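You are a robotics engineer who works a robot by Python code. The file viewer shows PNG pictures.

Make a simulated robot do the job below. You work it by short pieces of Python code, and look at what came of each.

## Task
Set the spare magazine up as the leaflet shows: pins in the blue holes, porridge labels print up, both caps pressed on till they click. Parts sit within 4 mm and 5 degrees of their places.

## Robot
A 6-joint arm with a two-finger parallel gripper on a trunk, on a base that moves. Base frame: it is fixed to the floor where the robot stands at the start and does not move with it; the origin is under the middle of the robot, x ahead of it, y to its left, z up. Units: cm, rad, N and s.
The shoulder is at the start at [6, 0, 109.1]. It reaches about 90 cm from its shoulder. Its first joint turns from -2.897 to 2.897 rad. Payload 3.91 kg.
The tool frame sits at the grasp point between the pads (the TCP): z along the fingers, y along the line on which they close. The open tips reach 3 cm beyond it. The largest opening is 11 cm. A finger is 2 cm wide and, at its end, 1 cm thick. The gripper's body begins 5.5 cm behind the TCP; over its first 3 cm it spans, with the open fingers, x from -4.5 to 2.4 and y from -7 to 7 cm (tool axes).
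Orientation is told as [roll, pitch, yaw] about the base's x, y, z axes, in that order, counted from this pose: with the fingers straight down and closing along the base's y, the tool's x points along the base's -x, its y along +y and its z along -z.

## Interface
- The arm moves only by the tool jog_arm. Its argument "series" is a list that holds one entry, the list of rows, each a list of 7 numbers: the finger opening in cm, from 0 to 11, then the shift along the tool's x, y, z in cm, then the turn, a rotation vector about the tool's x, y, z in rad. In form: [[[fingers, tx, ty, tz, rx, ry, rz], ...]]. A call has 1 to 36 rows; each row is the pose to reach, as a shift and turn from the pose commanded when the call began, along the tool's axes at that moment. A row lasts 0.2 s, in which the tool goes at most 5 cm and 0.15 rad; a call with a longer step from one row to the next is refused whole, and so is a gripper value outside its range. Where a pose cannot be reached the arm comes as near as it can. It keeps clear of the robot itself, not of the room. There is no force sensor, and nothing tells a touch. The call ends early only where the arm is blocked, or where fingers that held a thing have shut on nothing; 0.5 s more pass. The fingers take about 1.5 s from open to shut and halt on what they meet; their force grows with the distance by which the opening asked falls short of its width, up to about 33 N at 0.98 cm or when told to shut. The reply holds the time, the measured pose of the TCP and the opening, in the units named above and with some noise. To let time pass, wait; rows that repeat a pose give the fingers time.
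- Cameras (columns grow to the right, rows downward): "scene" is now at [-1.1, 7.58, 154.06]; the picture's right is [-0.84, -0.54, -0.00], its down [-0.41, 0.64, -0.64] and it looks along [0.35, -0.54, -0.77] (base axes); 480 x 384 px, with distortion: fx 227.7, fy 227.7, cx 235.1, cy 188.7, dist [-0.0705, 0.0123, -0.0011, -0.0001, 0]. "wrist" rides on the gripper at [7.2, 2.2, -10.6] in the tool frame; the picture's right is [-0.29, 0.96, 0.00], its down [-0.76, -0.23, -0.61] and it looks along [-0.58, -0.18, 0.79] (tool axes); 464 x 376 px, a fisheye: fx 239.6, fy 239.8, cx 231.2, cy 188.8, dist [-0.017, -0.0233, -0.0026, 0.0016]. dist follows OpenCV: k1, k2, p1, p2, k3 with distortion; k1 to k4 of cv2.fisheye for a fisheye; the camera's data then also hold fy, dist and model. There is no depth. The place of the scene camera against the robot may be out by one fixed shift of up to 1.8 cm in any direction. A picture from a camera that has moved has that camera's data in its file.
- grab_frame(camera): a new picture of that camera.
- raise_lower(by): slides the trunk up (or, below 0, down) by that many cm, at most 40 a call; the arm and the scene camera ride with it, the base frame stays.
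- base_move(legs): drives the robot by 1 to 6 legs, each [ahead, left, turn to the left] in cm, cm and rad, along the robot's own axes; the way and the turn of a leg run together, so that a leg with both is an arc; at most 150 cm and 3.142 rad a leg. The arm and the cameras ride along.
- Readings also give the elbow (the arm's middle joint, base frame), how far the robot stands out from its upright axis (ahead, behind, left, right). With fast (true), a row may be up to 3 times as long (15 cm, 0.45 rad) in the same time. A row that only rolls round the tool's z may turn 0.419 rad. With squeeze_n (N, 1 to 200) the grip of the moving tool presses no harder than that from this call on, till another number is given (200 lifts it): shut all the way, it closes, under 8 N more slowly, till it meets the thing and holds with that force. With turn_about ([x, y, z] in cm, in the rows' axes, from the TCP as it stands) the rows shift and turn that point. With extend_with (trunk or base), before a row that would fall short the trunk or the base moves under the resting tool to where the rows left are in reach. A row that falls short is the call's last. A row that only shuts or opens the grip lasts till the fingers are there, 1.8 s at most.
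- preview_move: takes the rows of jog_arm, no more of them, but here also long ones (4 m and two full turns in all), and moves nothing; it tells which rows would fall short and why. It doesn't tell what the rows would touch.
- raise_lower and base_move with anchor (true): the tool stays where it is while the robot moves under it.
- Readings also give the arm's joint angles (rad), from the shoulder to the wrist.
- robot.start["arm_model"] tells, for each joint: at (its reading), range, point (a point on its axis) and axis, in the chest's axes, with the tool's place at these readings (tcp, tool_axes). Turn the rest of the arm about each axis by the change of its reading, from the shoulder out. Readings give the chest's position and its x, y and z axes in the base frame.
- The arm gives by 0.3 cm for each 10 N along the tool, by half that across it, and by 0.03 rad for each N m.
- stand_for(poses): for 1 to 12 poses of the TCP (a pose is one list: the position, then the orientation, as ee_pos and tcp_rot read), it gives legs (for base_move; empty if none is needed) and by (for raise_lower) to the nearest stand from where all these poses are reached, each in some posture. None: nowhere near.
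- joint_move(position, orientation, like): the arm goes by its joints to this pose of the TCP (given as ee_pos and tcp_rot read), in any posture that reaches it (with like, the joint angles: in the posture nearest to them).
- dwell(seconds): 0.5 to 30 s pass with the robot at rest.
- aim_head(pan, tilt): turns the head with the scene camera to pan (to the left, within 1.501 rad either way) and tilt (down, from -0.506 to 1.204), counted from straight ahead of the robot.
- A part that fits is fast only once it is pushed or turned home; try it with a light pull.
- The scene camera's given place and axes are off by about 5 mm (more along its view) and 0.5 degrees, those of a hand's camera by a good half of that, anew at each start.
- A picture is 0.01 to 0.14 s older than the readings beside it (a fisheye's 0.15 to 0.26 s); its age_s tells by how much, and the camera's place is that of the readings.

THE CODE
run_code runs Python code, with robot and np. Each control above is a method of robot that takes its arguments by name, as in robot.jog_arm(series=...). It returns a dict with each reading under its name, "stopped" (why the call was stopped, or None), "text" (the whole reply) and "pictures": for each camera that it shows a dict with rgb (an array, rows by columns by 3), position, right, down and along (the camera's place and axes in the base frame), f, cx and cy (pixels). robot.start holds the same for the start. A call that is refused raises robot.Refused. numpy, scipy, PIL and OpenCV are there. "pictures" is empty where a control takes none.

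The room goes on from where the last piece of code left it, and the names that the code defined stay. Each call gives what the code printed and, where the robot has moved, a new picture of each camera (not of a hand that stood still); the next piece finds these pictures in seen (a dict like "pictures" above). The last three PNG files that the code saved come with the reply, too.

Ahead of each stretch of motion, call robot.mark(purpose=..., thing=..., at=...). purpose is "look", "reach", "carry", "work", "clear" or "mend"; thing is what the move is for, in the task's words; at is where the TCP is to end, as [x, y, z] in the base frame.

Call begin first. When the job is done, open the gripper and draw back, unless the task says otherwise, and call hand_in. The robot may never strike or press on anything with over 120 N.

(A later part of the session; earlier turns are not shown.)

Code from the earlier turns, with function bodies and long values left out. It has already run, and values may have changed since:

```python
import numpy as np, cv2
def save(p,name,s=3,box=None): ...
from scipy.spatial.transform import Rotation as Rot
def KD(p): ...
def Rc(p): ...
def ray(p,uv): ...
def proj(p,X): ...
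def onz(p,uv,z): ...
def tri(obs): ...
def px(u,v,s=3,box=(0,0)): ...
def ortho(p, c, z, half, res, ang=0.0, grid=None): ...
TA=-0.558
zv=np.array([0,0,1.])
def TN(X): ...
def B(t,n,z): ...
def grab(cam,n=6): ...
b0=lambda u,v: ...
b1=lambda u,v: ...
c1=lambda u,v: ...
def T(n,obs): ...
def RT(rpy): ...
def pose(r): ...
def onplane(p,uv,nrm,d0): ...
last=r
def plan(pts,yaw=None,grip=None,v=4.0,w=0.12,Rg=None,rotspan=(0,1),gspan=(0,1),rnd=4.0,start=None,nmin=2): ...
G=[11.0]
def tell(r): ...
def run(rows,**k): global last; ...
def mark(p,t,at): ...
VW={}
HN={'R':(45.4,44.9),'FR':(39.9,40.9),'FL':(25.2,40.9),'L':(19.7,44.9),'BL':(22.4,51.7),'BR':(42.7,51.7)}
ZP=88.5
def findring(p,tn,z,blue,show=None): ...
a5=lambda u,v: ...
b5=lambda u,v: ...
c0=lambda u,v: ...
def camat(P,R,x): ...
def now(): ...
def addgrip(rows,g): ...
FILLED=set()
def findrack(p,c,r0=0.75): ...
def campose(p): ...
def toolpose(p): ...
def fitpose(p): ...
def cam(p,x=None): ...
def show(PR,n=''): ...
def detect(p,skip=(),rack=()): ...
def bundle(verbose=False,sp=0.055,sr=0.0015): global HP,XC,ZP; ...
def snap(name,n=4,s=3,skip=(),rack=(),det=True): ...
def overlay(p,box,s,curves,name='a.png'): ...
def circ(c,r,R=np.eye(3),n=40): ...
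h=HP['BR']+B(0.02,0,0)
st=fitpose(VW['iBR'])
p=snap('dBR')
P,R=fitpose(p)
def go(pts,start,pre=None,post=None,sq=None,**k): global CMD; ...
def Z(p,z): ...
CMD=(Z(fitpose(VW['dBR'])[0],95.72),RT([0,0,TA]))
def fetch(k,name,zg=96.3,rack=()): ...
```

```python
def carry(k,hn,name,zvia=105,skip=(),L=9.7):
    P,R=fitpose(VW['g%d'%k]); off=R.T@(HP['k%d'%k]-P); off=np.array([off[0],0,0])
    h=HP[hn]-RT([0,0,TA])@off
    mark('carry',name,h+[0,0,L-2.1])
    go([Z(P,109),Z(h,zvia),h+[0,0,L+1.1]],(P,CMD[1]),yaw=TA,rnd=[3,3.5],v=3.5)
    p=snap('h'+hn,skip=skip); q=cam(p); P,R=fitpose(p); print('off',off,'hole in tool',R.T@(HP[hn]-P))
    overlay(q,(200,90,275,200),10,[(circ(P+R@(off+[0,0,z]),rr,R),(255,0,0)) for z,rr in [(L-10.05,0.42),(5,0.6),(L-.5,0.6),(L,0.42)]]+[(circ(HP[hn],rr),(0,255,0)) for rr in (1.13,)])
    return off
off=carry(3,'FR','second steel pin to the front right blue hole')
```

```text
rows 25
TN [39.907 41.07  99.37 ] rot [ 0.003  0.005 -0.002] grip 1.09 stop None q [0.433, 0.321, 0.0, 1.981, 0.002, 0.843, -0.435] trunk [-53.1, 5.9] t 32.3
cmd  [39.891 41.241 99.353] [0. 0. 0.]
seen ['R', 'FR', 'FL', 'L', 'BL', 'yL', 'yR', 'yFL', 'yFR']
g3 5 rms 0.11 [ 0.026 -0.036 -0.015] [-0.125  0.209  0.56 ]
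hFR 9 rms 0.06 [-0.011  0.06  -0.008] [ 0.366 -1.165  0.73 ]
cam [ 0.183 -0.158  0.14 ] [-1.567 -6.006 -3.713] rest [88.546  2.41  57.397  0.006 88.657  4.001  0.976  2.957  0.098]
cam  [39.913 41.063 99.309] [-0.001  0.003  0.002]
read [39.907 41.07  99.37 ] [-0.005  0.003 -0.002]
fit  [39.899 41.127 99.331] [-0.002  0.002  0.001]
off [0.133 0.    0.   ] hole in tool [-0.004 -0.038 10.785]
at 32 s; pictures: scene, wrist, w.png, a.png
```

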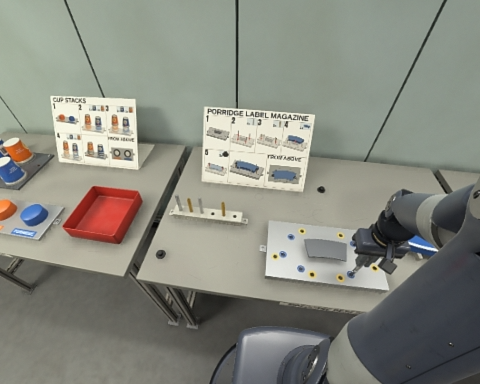

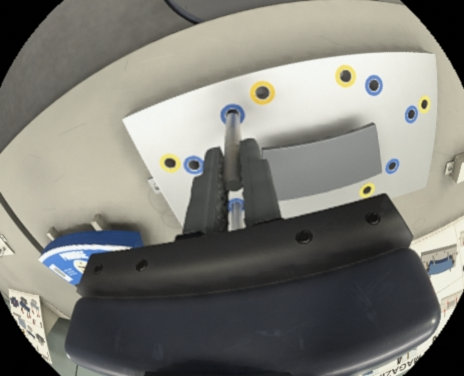

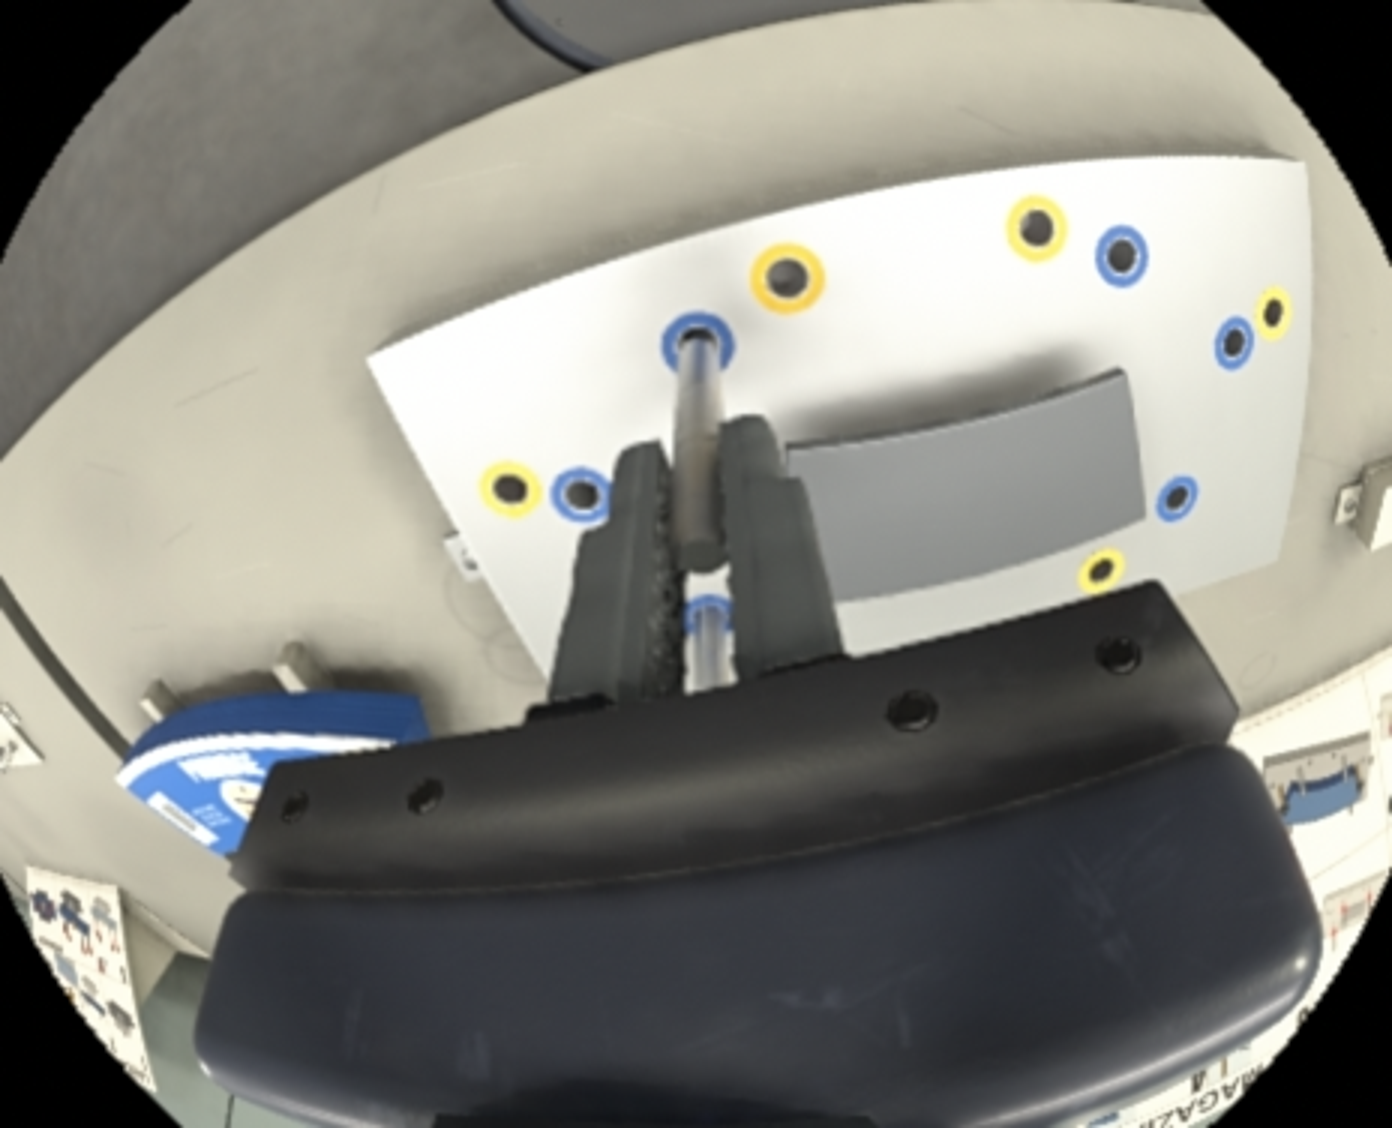

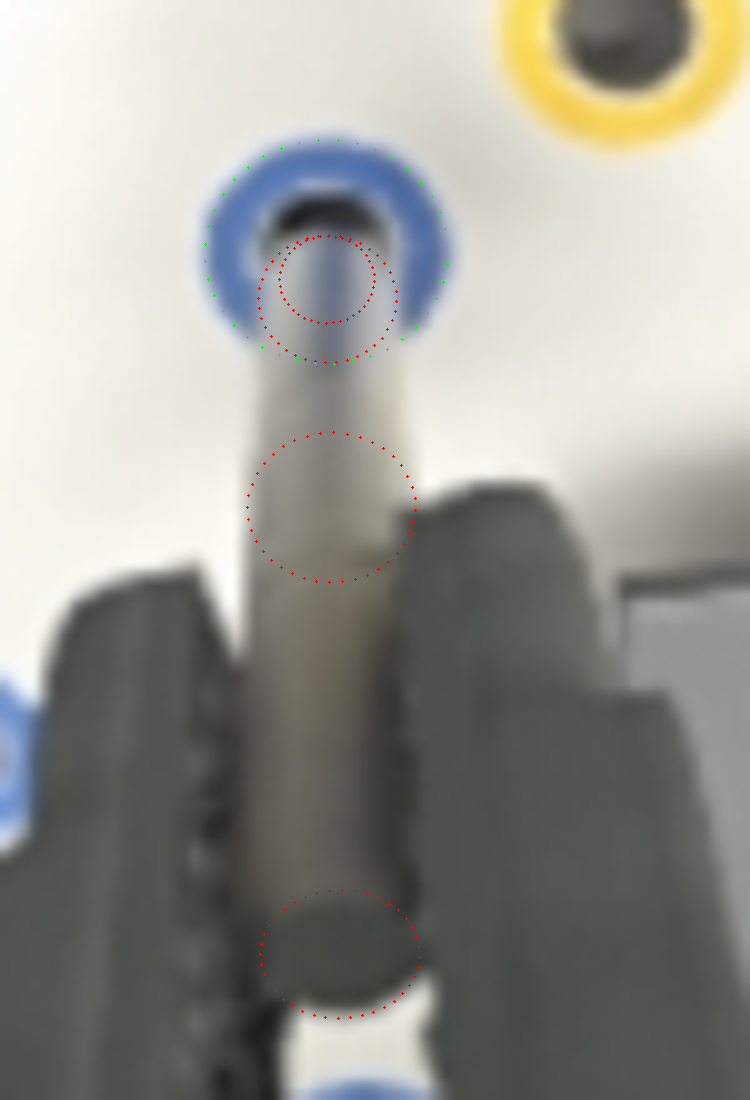

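```python
def insert(hn,off,name,L=9.7):
    P,R=fitpose(VW['h'+hn]); d=HP[hn]-(P+R@(off+[0,0,L])); gap=-d[2]; d[2]=0
    print('corr',TN(d),'gap',gap)
    mark('work',name,P+d-[0,0,gap+2.1])
    go([P+d-[0,0,0.45],P+d-[0,0,gap+2.55]],(P,CMD[1]),rnd=0.3,v=0.6)
    p=snap('d'+hn); P,R=fitpose(p); print('hole in tool',R.T@(HP[hn]-P)); FILLED.add(hn)
insert('FR',off,'press the second steel pin home')
```

```text
corr [0.036 0.134 0.   ] gap 1.0851022080235566
rows 9
TN [39.873 41.143 96.17 ] rot [ 0.003 -0.001  0.001] grip 1.09 stop None q [0.433, 0.407, 0.0, 2.007, 0.005, 0.73, -0.436] trunk [-53.1, 5.9] t 34.2
cmd  [39.935 41.261 95.696] [0. 0. 0.]
seen ['R', 'FR', 'FL', 'L', 'BL', 'yL', 'yR', 'yFL', 'yFR']
hFR 9 rms 0.05 [-0.032  0.067 -0.   ] [ 0.435 -1.138  0.812]
dFR 9 rms 0.07 [ 0.075 -0.011 -0.046] [-0.404 -0.768 -0.666]
cam [ 0.179 -0.159  0.146] [-1.595 -6.012 -3.631] rest [88.56   2.411 57.402  0.006 88.656  4.001  0.976  2.956  0.096]
cam  [39.805 41.347 96.152] [0.004 0.002 0.003]
read [39.873 41.143 96.17 ] [0.001 0.003 0.001]
fit  [39.914 41.234 96.116] [0.002 0.002 0.001]
hole in tool [0.133 0.01  7.555]
at 34 s; pictures: scene, wrist, w.png
```

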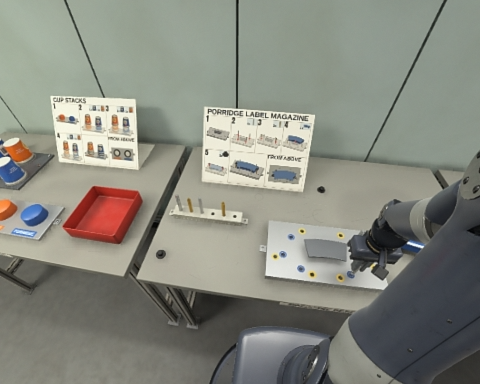

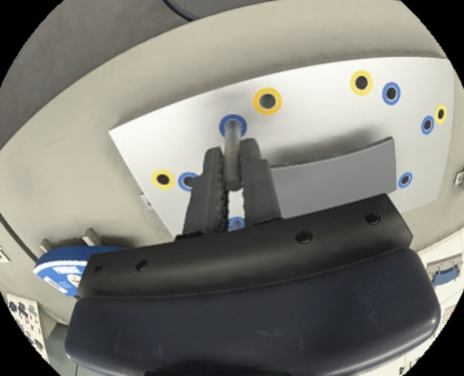

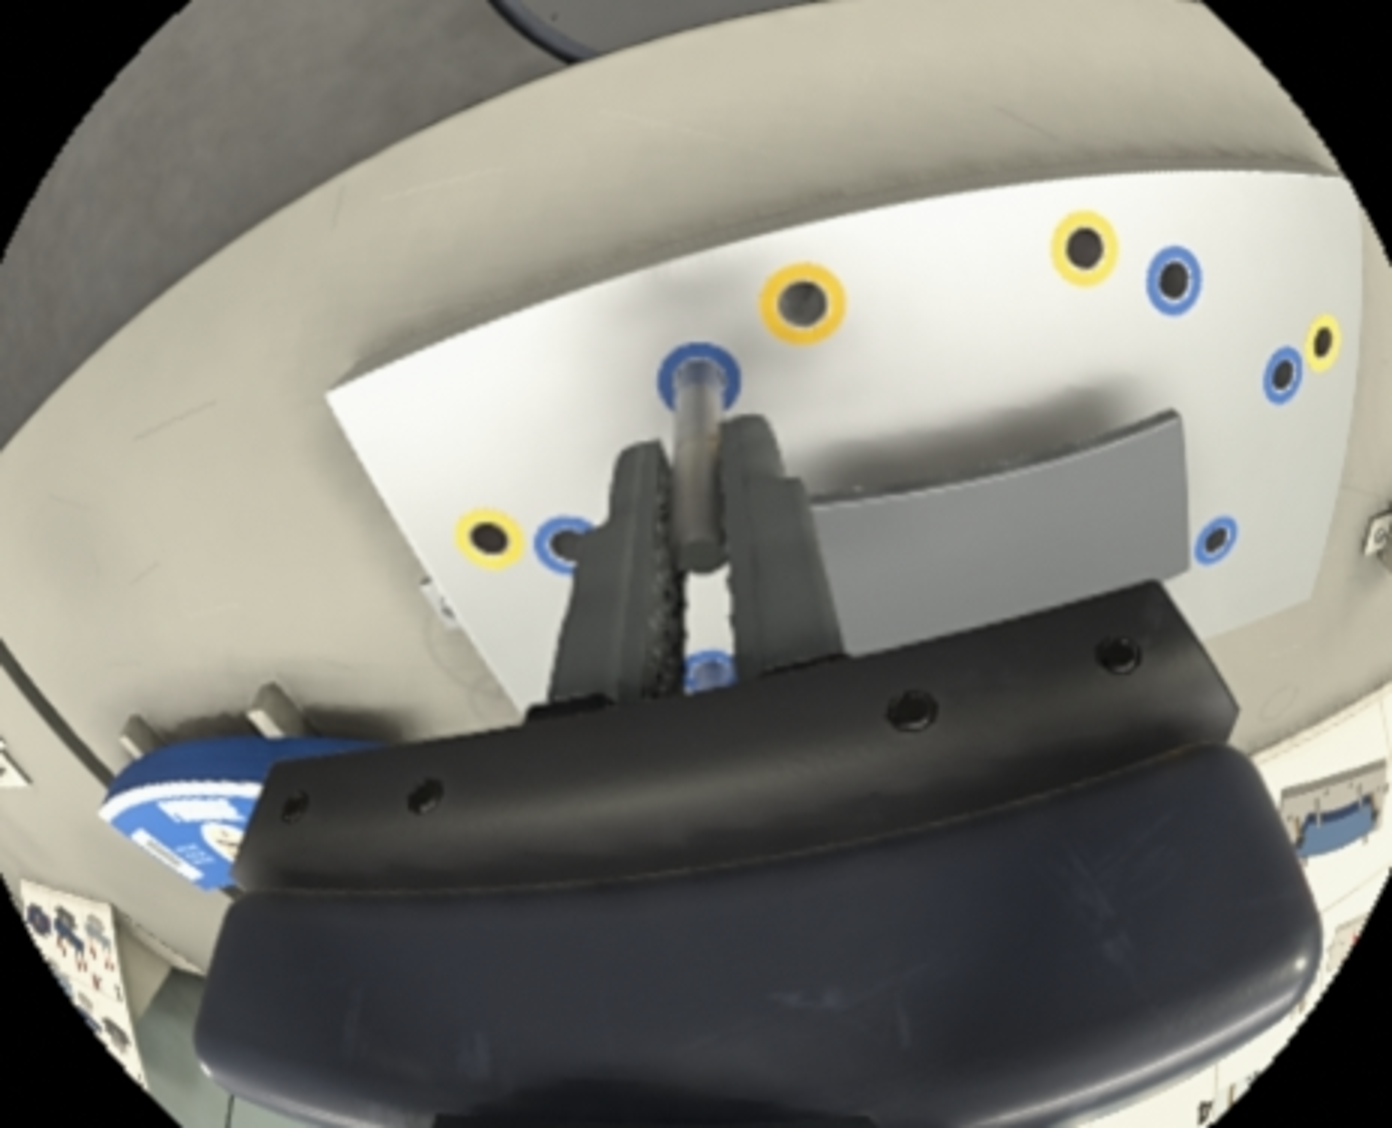

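```python
fetch(2,'third steel pin',rack=range(6))
assert last['stopped'] is None and 1.0<last['grip_width']<1.2
off=carry(2,'FL','third steel pin to the front left blue hole')
```

```text
rows 27
TN [-9.494 57.647 96.34 ] rot [ 0.001  0.001 -0.001] grip 1.09 stop None q [-0.677, 0.951, 0.0, 1.016, 0.002, 1.175, 0.675] trunk [-53.1, 5.9] t 40.8
cmd  [-9.592 57.327 96.3  ] [0. 0. 0.]
seen ['k0', 'k1', 'k2', 'k4']
dFR 9 rms 0.07 [ 0.075 -0.014 -0.048] [-0.411 -0.609 -0.792]
g2 4 rms 0.19 [ 0.025 -0.091  0.04 ] [-0.446 -1.065  1.048]
cam [ 0.172 -0.15   0.153] [-1.089 -5.909 -3.208] rest [88.538  2.408 57.437  0.005 88.618  4.001  0.975  2.955  0.094]
cam  [-9.695 57.5   96.225] [0.001 0.001 0.003]
read [-9.494 57.647 96.34 ] [-0.001  0.001 -0.001]
fit  [-9.57  57.483 96.322] [-0.    -0.     0.002]
rack hole in tool [0.105 0.028 7.705]
rows 21
TN [25.08  40.821 99.38 ] rot [ 0.002  0.001 -0.001] grip 1.09 stop None q [-0.054, 0.25, 0.0, 2.075, 0.002, 0.817, 0.052] trunk [-53.1, 5.9] t 45.3
cmd  [25.098 41.139 99.338] [0. 0. 0.]
seen ['R', 'FL', 'L', 'BL', 'yL', 'yR', 'yFL', 'yFR']
g2 4 rms 0.19 [ 0.019 -0.094  0.031] [-0.463 -1.005  1.03 ]
hFL 8 rms 0.93 [0.035 0.049 0.085] [ 0.531 -0.808  2.021]
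cam [ 0.169 -0.147  0.157] [-0.886 -5.871 -3.261] rest [88.515  2.402 57.436  0.005 88.604  4.001  0.974  2.955  0.093]
cam  [24.952 40.905 99.281] [0.002 0.001 0.003]
read [25.08  40.821 99.38 ] [-0.001  0.002 -0.001]
fit  [25.051 40.912 99.415] [0.001 0.001 0.003]
off [0.105 0.    0.   ] hole in tool [-0.114 -0.05  10.901]
at 45 s; pictures: scene, wrist, w.png, a.png
```

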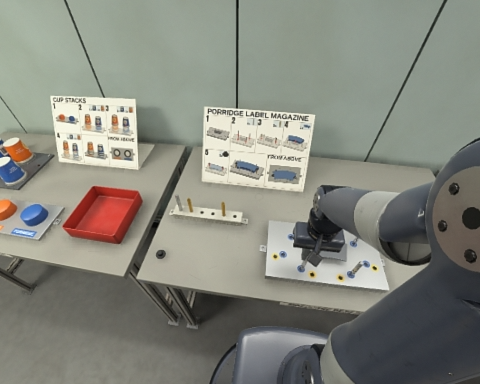

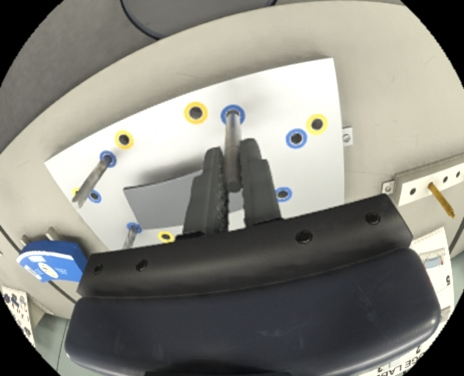

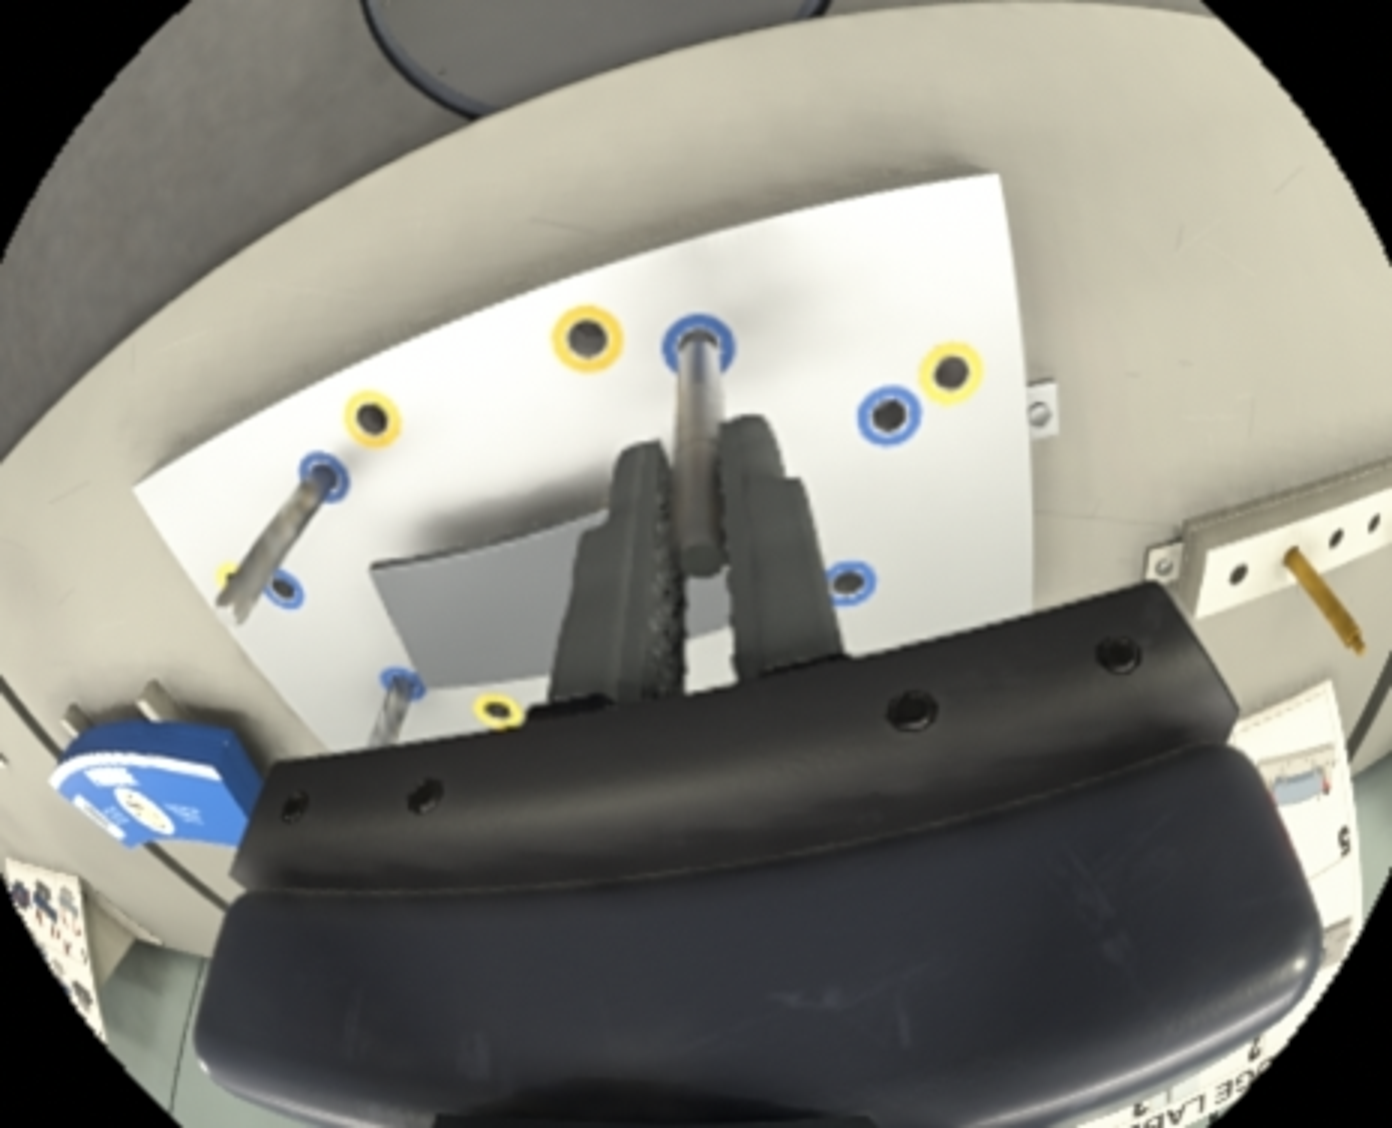

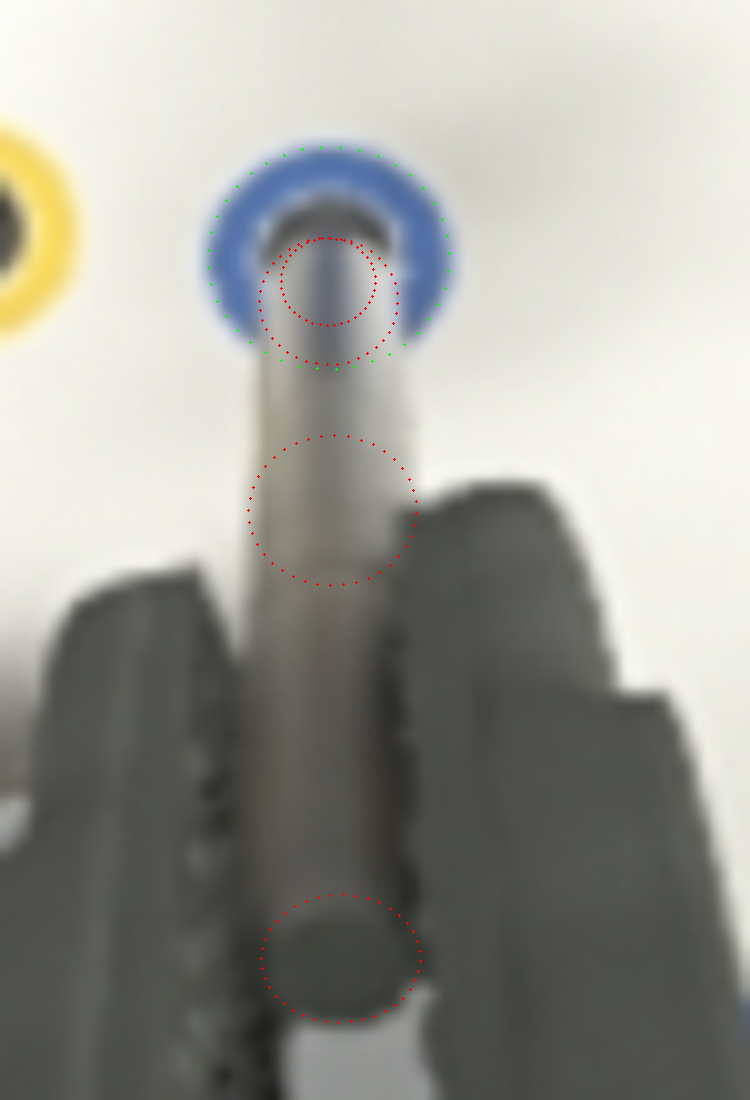

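```python
def prune(p,th=0.8):
    q=cam(p); bad=[k for k,uv in p['obs'].items() if k in HP and np.linalg.norm(proj(q,HP[k])-uv)>th]
    for k in bad: del p['obs'][k]
    if bad: print('dropped',bad); bundle()
def snap(name,n=4,s=2,skip=(),rack=(),det=True):
    p=grab('wrist',n); p['read']=last; p['P'],p['R']=pose(last); VW[name]=p; p['obs']={}
    if det:
        detect(p,skip,rack)
        if p['obs']: bundle(); prune(p)
    show(campose(p),'cam ');show(pose(last),'read');show(fitpose(p),'fit ')
    save(p,'w.png',s); return p
prune(VW['hFL'])
insert('FL',off,'press the third steel pin home')
```

```text
dropped ['yR']
g2 4 rms 0.19 [ 0.02  -0.094  0.031] [-0.461 -1.005  1.035]
hFL 7 rms 0.05 [0.033 0.041 0.095] [ 0.31  -0.766  0.614]
cam [ 0.168 -0.146  0.158] [-0.801 -5.865 -3.203] rest [88.515  2.404 57.437  0.005 88.603  4.001  0.974  2.955  0.093]
corr [0.052 0.228 0.   ] gap 1.2108164296882649
rows 9
TN [25.053 41.147 96.02 ] rot [ 0.001  0.001 -0.001] grip 1.09 stop None q [-0.056, 0.351, 0.0, 2.094, 0.002, 0.698, 0.056] trunk [-53.1, 5.9] t 47.4
cmd  [25.101 41.132 95.665] [0. 0. 0.]
seen ['R', 'FL', 'L', 'yL', 'yFL', 'yFR']
hFL 7 rms 0.05 [0.023 0.035 0.09 ] [ 0.272 -0.985  0.653]
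dFL 6 rms 0.06 [0.059 0.047 0.031] [ 0.361  0.704 -0.66 ]
cam [ 0.164 -0.149  0.159] [-1.029 -5.694 -3.107] rest [88.503  2.396 57.434  0.005 88.601  4.001  0.974  2.955  0.092]
cam  [24.97  41.118 95.982] [-0.    -0.001  0.002]
read [25.053 41.147 96.02 ] [-0.001  0.001 -0.001]
fit  [25.07  41.18  96.032] [-0.     0.001 -0.   ]
hole in tool [ 0.149 -0.017  7.529]
at 47 s; pictures: scene, wrist, w.png
```

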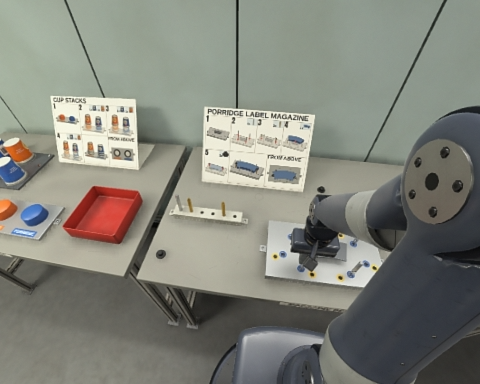

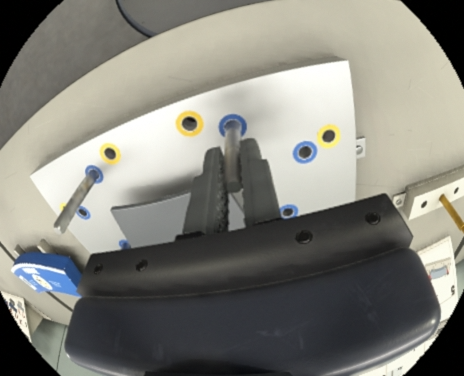

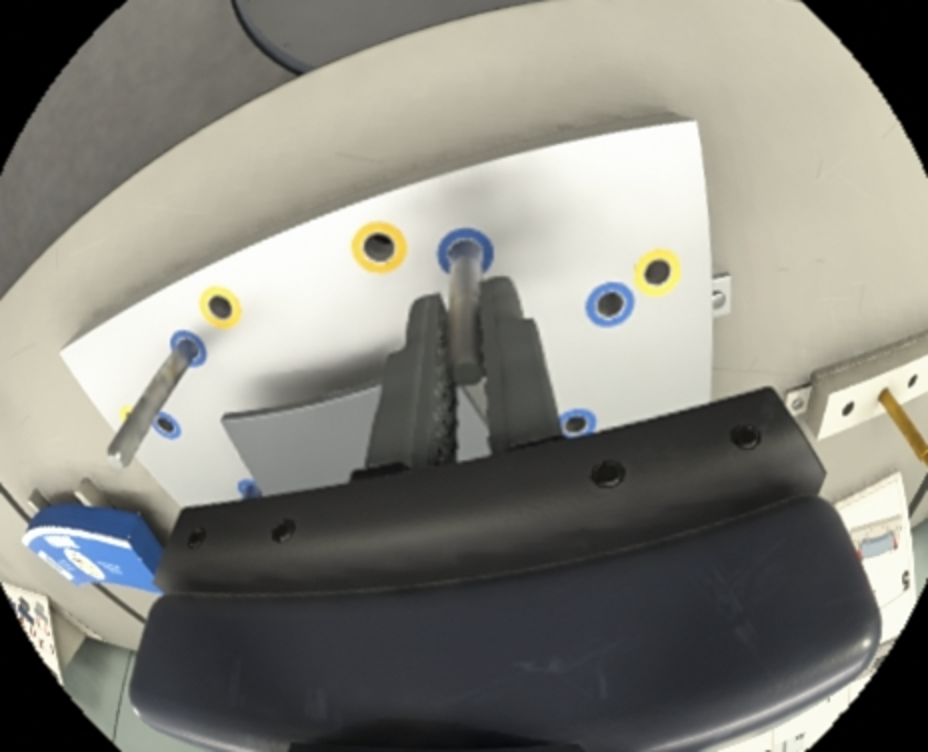

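```python
def detect(p,skip=(),rack=()):
    q=cam(p); p['obs']={}
    for h in HN:
        if h in FILLED or h in skip: continue
        o=findring(q,TN(HP[h]),ZP,h[0]!='y')
        if o and o[3]<0.025 and np.linalg.norm(o[1]-TN(HP[h]))<0.6: p['obs'][h]=o[0]
    for k in rack:
        o=findrack(q,HP['k%d'%k])
        if o[3]<0.022 and 0.58<o[2]<0.76: p['obs']['k%d'%k]=o[0]
    print('seen',list(p['obs']))
def fetch(k,name,zg=96.3,rack=range(6)):
    g=Z(HP['k%d'%k],zg); mark('reach',name,g); g=g+B(0.03,-0.12,0)
    go([Z(CMD[0],104),Z(g,104),g],CMD,pre=2.8,post=0,yaw=TA,rnd=3.3,v=3.5)
    p=snap('g%d'%k,rack=rack); P,R=fitpose(p); print('rack hole in tool',R.T@(HP['k%d'%k]-P))
for n in ['g3','g2']: detect(VW[n],rack=range(6))
fetch(0,'fourth steel pin'); save(VW['g0'],'b.png',2)
assert last['stopped'] is None and 1.0<last['grip_width']<1.2
off=carry(0,'BL','fourth steel pin to the back left blue hole',zvia=107.5)
```

```text
seen ['BL', 'k0', 'k1', 'k2', 'k4', 'k5']
seen ['k0', 'k1', 'k2', 'k3', 'k4', 'k5']
rows 25
TN [-17.563  57.468  96.27 ] rot [-0.003  0.005  0.   ] grip 1.09 stop None q [-0.775, 1.11, 0.0, 0.707, 0.002, 1.33, 0.775] trunk [-53.1, 5.9] t 53.4
cmd  [-17.579  57.213  96.3  ] [0. 0. 0.]
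seen ['k0', 'k1', 'k2', 'k3', 'k4', 'k5']
dFL 6 rms 0.06 [0.062 0.048 0.022] [ 0.365  0.925 -0.781]
g0 6 rms 0.14 [-0.037  0.001  0.074] [ 0.019 -1.053  0.708]
cam [ 0.161 -0.138  0.164] [-0.199 -5.658 -3.197] rest [88.497  2.41  57.433  0.005 88.549  4.001  0.974  2.954  0.091]
cam  [-17.602  57.448  96.122] [-0.002 -0.003  0.001]
read [-17.563  57.468  96.27 ] [-0.005 -0.003  0.   ]
fit  [-17.619  57.459  96.27 ] [-0.004 -0.004  0.001]
rack hole in tool [0.091 0.005 7.721]
rows 23
TN [22.325 51.751 99.16 ] rot [-0.003  0.005  0.   ] grip 1.09 stop None q [-0.112, 0.497, 0.0, 1.724, -0.002, 0.923, 0.113] trunk [-53.1, 5.9] t 58.4
cmd  [22.228 51.873 99.297] [0. 0. 0.]
seen ['R', 'L', 'BL', 'yL', 'yR', 'yFL', 'yFR', 'yBL', 'yBR']
g0 6 rms 0.14 [-0.037  0.005  0.077] [ 0.043 -1.092  0.729]
hBL 9 rms 0.28 [-0.005 -0.041  0.013] [ 0.43  -0.01  -0.771]
cam [ 0.171 -0.141  0.162] [-0.467 -6.137 -3.212] rest [88.5    2.409 57.437  0.005 88.552  4.001  0.974  2.954  0.093]
dropped ['yFL']
g0 6 rms 0.14 [-0.038  0.003  0.074] [ 0.035 -1.052  0.703]
hBL 8 rms 0.12 [ 0.012 -0.037  0.015] [ 0.116  0.65  -0.312]
cam [ 0.163 -0.14   0.165] [-0.338 -5.792 -3.235] rest [88.493  2.41  57.437  0.005 88.546  4.001  0.974  2.954  0.091]
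cam  [22.208 51.774 99.218] [-0.002 -0.002  0.002]
read [22.325 51.751 99.16 ] [-0.005 -0.003  0.   ]
fit  [22.278 51.725 99.204] [-0.004 -0.002  0.001]
off [0.091 0.    0.   ] hole in tool [-0.1    0.077 10.71 ]
at 58 s; pictures: scene, wrist, b.png, w.png, a.png
```

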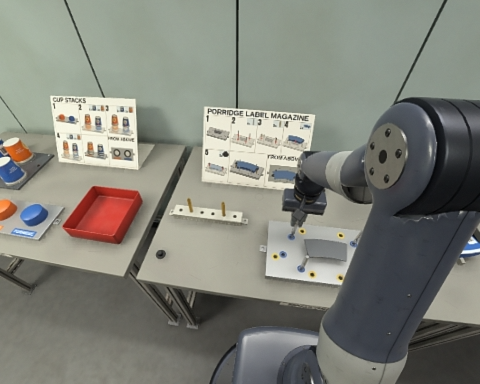

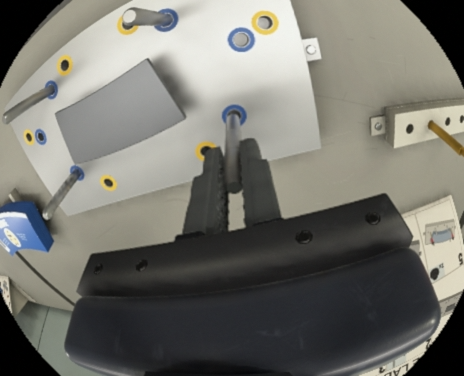

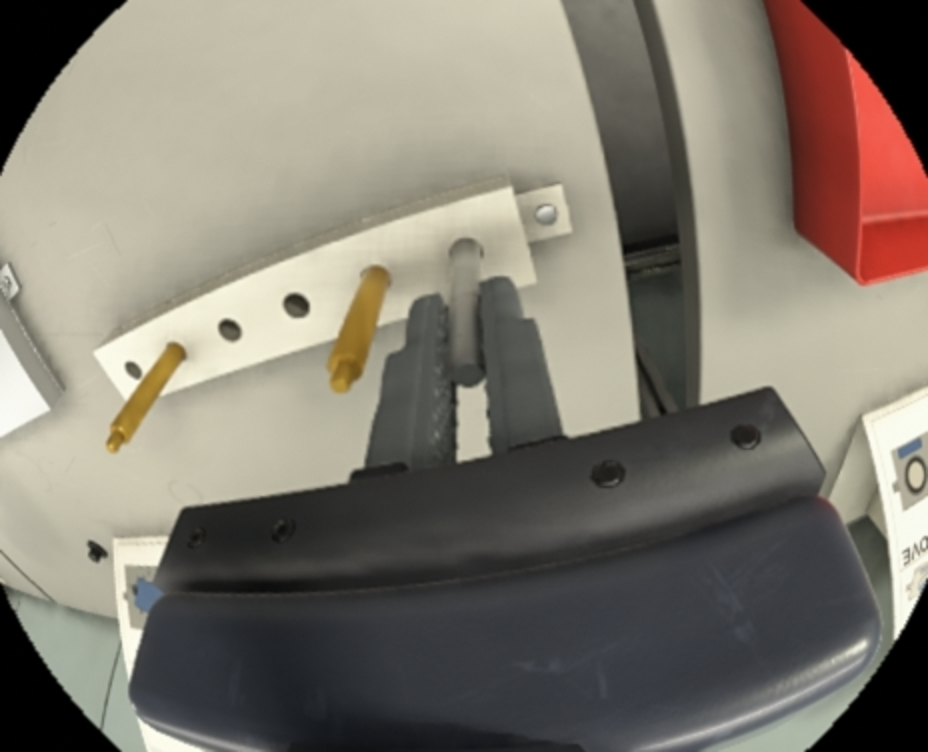

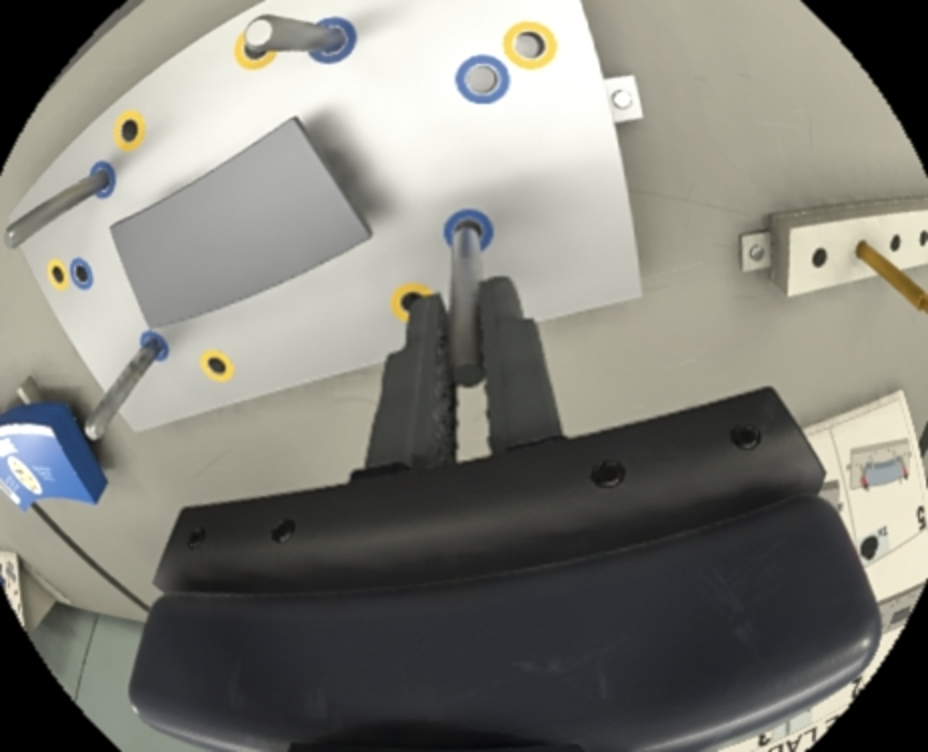

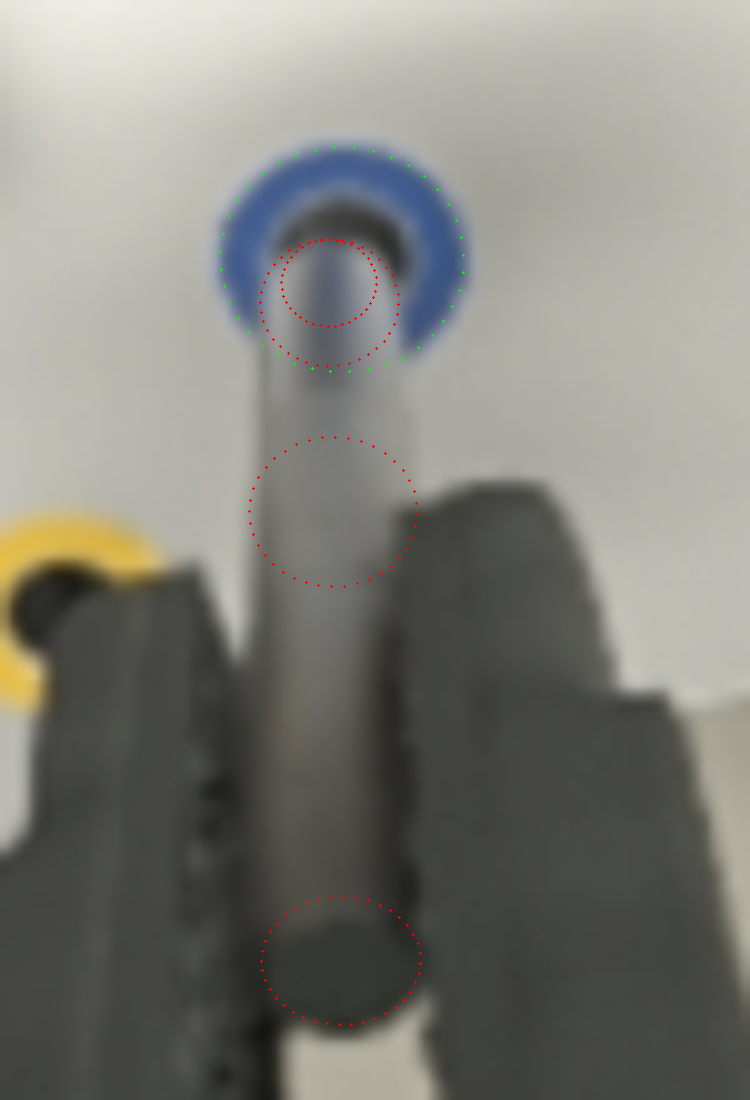

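```python
insert('BL',off,'press the fourth steel pin home')
def side(p,c,hw=2.5,z0=86,z1=98,res=0.015):
    d=np.array(c)-p['position']; d[2]=0; d/=np.linalg.norm(d); rt=np.array([d[1],-d[0],0])
    U,Zs=np.meshgrid(np.arange(-hw,hw,res),np.arange(z1,z0,-res))
    X=Z(c,0)+U[...,None]*rt+Zs[...,None]*zv; uv=proj(p,X).astype(np.float32)
    im=cv2.remap(p['rgb'],uv[...,0],uv[...,1],cv2.INTER_CUBIC)
    for z in range(int(np.ceil(z0)),int(z1)+1):
        y=int((z1-z)/res); cv2.line(im,(0,y),(25,y),(255,0,0),1); cv2.putText(im,str(z),(28,y+4),0,0.45,(255,0,0),1); cv2.circle(im,(int(hw/res),y),1,(255,0,0),-1)
    return im
save(np.hstack([side(cam(VW[n]),HP[k],1.8) for n,k in [('g0','k4'),('g5','k1'),('g3','k1'),('g2','k4'),('hFL','k4')]]),'a.png',1)
```

```text
corr [-0.075  0.187  0.   ] gap 1.0107236482588462
rows 8
TN [22.23  51.903 96.15 ] rot [-0.005  0.005  0.   ] grip 1.09 stop None q [-0.113, 0.567, 0.0, 1.742, -0.003, 0.84, 0.117] trunk [-53.1, 5.9] t 60.4
cmd  [22.202 51.912 95.643] [0. 0. 0.]
seen ['R', 'L', 'BL', 'yL', 'yFR', 'yBL', 'yBR']
hBL 8 rms 0.09 [ 0.002 -0.031  0.031] [-0.191  0.356 -0.536]
dBL 7 rms 0.92 [ 0.013 -0.025 -0.095] [ 1.349  2.089 -0.001]
cam [ 0.176 -0.146  0.165] [-0.749 -6.508 -3.343] rest [88.507  2.411 57.44   0.005 88.554  4.001  0.975  2.954  0.092]
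dropped ['yBL']
hBL 8 rms 0.12 [ 0.002 -0.032  0.029] [-0.078  0.397 -0.397]
dBL 6 rms 0.07 [ 0.021 -0.025 -0.123] [ 0.678  1.518 -0.283]
cam [ 0.172 -0.146  0.165] [-0.729 -6.301 -3.291] rest [88.507  2.409 57.439  0.005 88.556  4.001  0.974  2.955  0.092]
cam  [22.141 51.885 96.075] [-0.004 -0.003  0.001]
read [22.23  51.903 96.15 ] [-0.005 -0.005  0.   ]
fit  [22.206 51.869 95.99 ] [-0.004 -0.003  0.   ]
hole in tool [0.048 0.016 7.483]
at 60 s; pictures: scene, wrist, w.png, a.png
```

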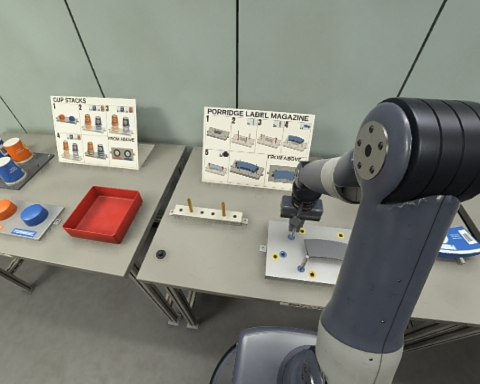

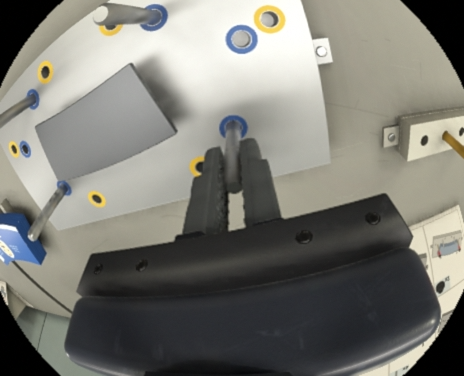

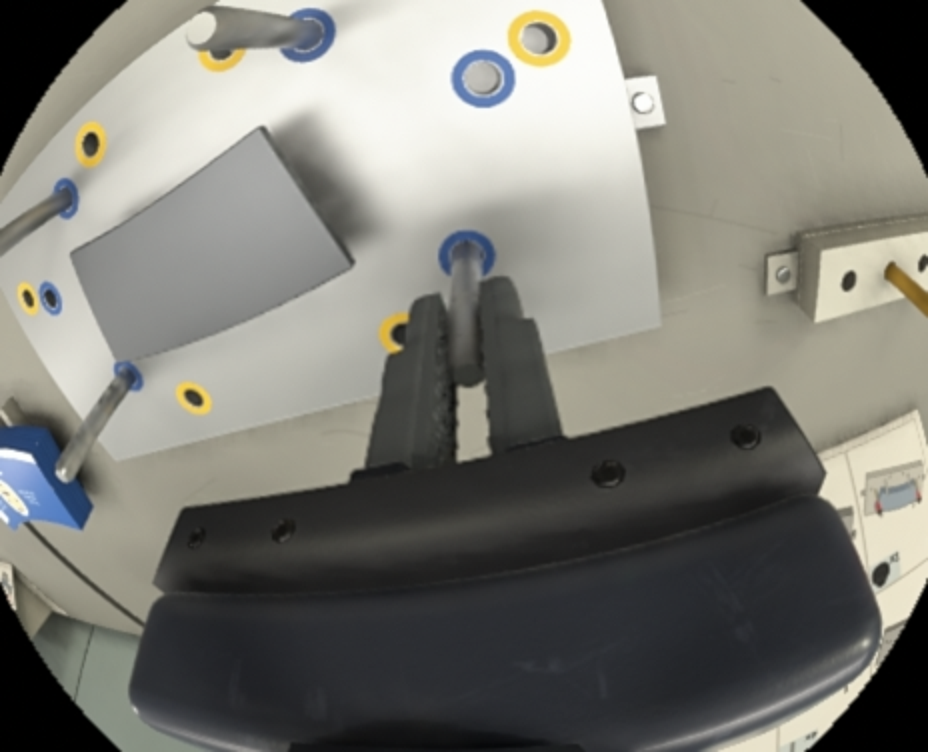

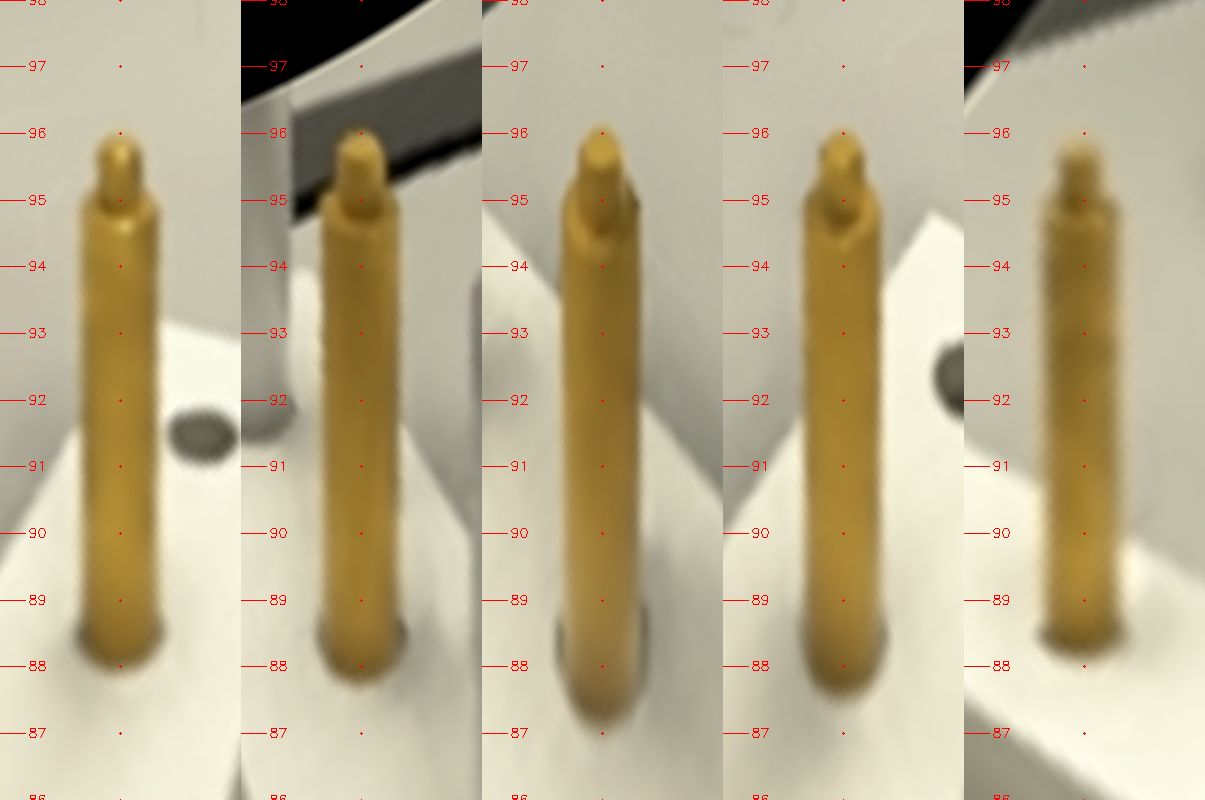

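```python
def carry(k,hn,name,zvia=107,skip=(),L=8.4):
    P,R=fitpose(VW['g%d'%k]); off=R.T@(HP['k%d'%k]-P); L=off[2]+1.99; off=np.array([off[0],0,0])
    h=HP[hn]-RT([0,0,TA])@off+B(-0.02,0.12,0)
    mark('carry',name,h+[0,0,L-2.1])
    go([Z(P,107),Z(h,zvia),h+[0,0,L+1.1]],(P,CMD[1]),yaw=TA,rnd=[6,3.5],v=3.5)
    p=snap('h'+hn,skip=skip); q=cam(p); P,R=fitpose(p); print('off',off,L,'hole in tool',R.T@(HP[hn]-P))
    overlay(q,(200,90,275,200),10,[(circ(P+R@(off+[0,0,z]),rr,R),(255,0,0)) for z,rr in [(L-9.2,0.3),(5,0.6),(L-.5,0.6),(L,0.42)]]+[(circ(HP[hn],rr),(0,255,0)) for rr in (1.13,)])
    return off,L
fetch(4,'first brass pin',zg=95.0); save(VW['g4'],'b.png',2)
assert last['stopped'] is None and 1.0<last['grip_width']<1.2
off,L=carry(4,'R','first brass pin to the right blue hole')
```

```text
rows 17
TN [-1.526 57.422 95.06 ] rot [-0.002  0.002 -0.003] grip 1.09 stop None q [-0.56, 0.857, 0.0, 1.244, 0.0, 1.042, 0.56] trunk [-53.1, 5.9] t 64.8
cmd  [-1.561 57.301 95.   ] [0. 0. 0.]
seen ['L', 'k0', 'k1', 'k2', 'k3', 'k4', 'k5']
dBL 6 rms 0.07 [ 0.024 -0.018 -0.119] [ 0.649  1.487 -0.268]
g4 7 rms 0.12 [ 0.003 -0.078  0.008] [ 0.293  0.715 -0.88 ]
cam [ 0.176 -0.144  0.167] [-0.745 -6.614 -2.953] rest [88.512  2.41  57.451  0.004 88.541  4.001  0.974  2.954  0.092]
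cam  [-1.554 57.479 94.925] [ 0.001 -0.002  0.002]
read [-1.526 57.422 95.06 ] [-0.002 -0.002 -0.003]
fit  [-1.537 57.373 95.001] [-0.    -0.001 -0.001]
rack hole in tool [-0.061  0.063  6.46 ]
rows 26
TN [45.395 45.026 98.01 ] rot [ 0.     0.002 -0.003] grip 1.09 stop None q [0.517, 0.48, 0.0, 1.803, -0.002, 0.859, -0.515] trunk [-53.1, 5.9] t 70.9
cmd  [45.333 45.273 98.062] [0. 0. 0.]
seen ['R', 'L', 'yR', 'yFL', 'yFR', 'yBL', 'yBR']
g4 7 rms 0.12 [ 0.004 -0.079  0.008] [ 0.297  0.733 -0.87 ]
hR 7 rms 0.10 [ 0.1    0.058 -0.014] [-0.742 -1.465  0.418]
cam [ 0.162 -0.143  0.168] [-0.753 -5.918 -2.734] rest [88.514  2.413 57.45   0.004 88.533  4.001  0.973  2.954  0.09 ]
cam  [45.189 45.015 97.995] [-0.001  0.     0.   ]
read [45.395 45.026 98.01 ] [-0.002  0.    -0.003]
fit  [45.392 45.078 97.989] [-0.002 -0.001 -0.001]
off [-0.061  0.     0.   ] 8.450452492476336 hole in tool [-0.142  0.069  9.474]
at 71 s; pictures: scene, wrist, b.png, w.png, a.png
```

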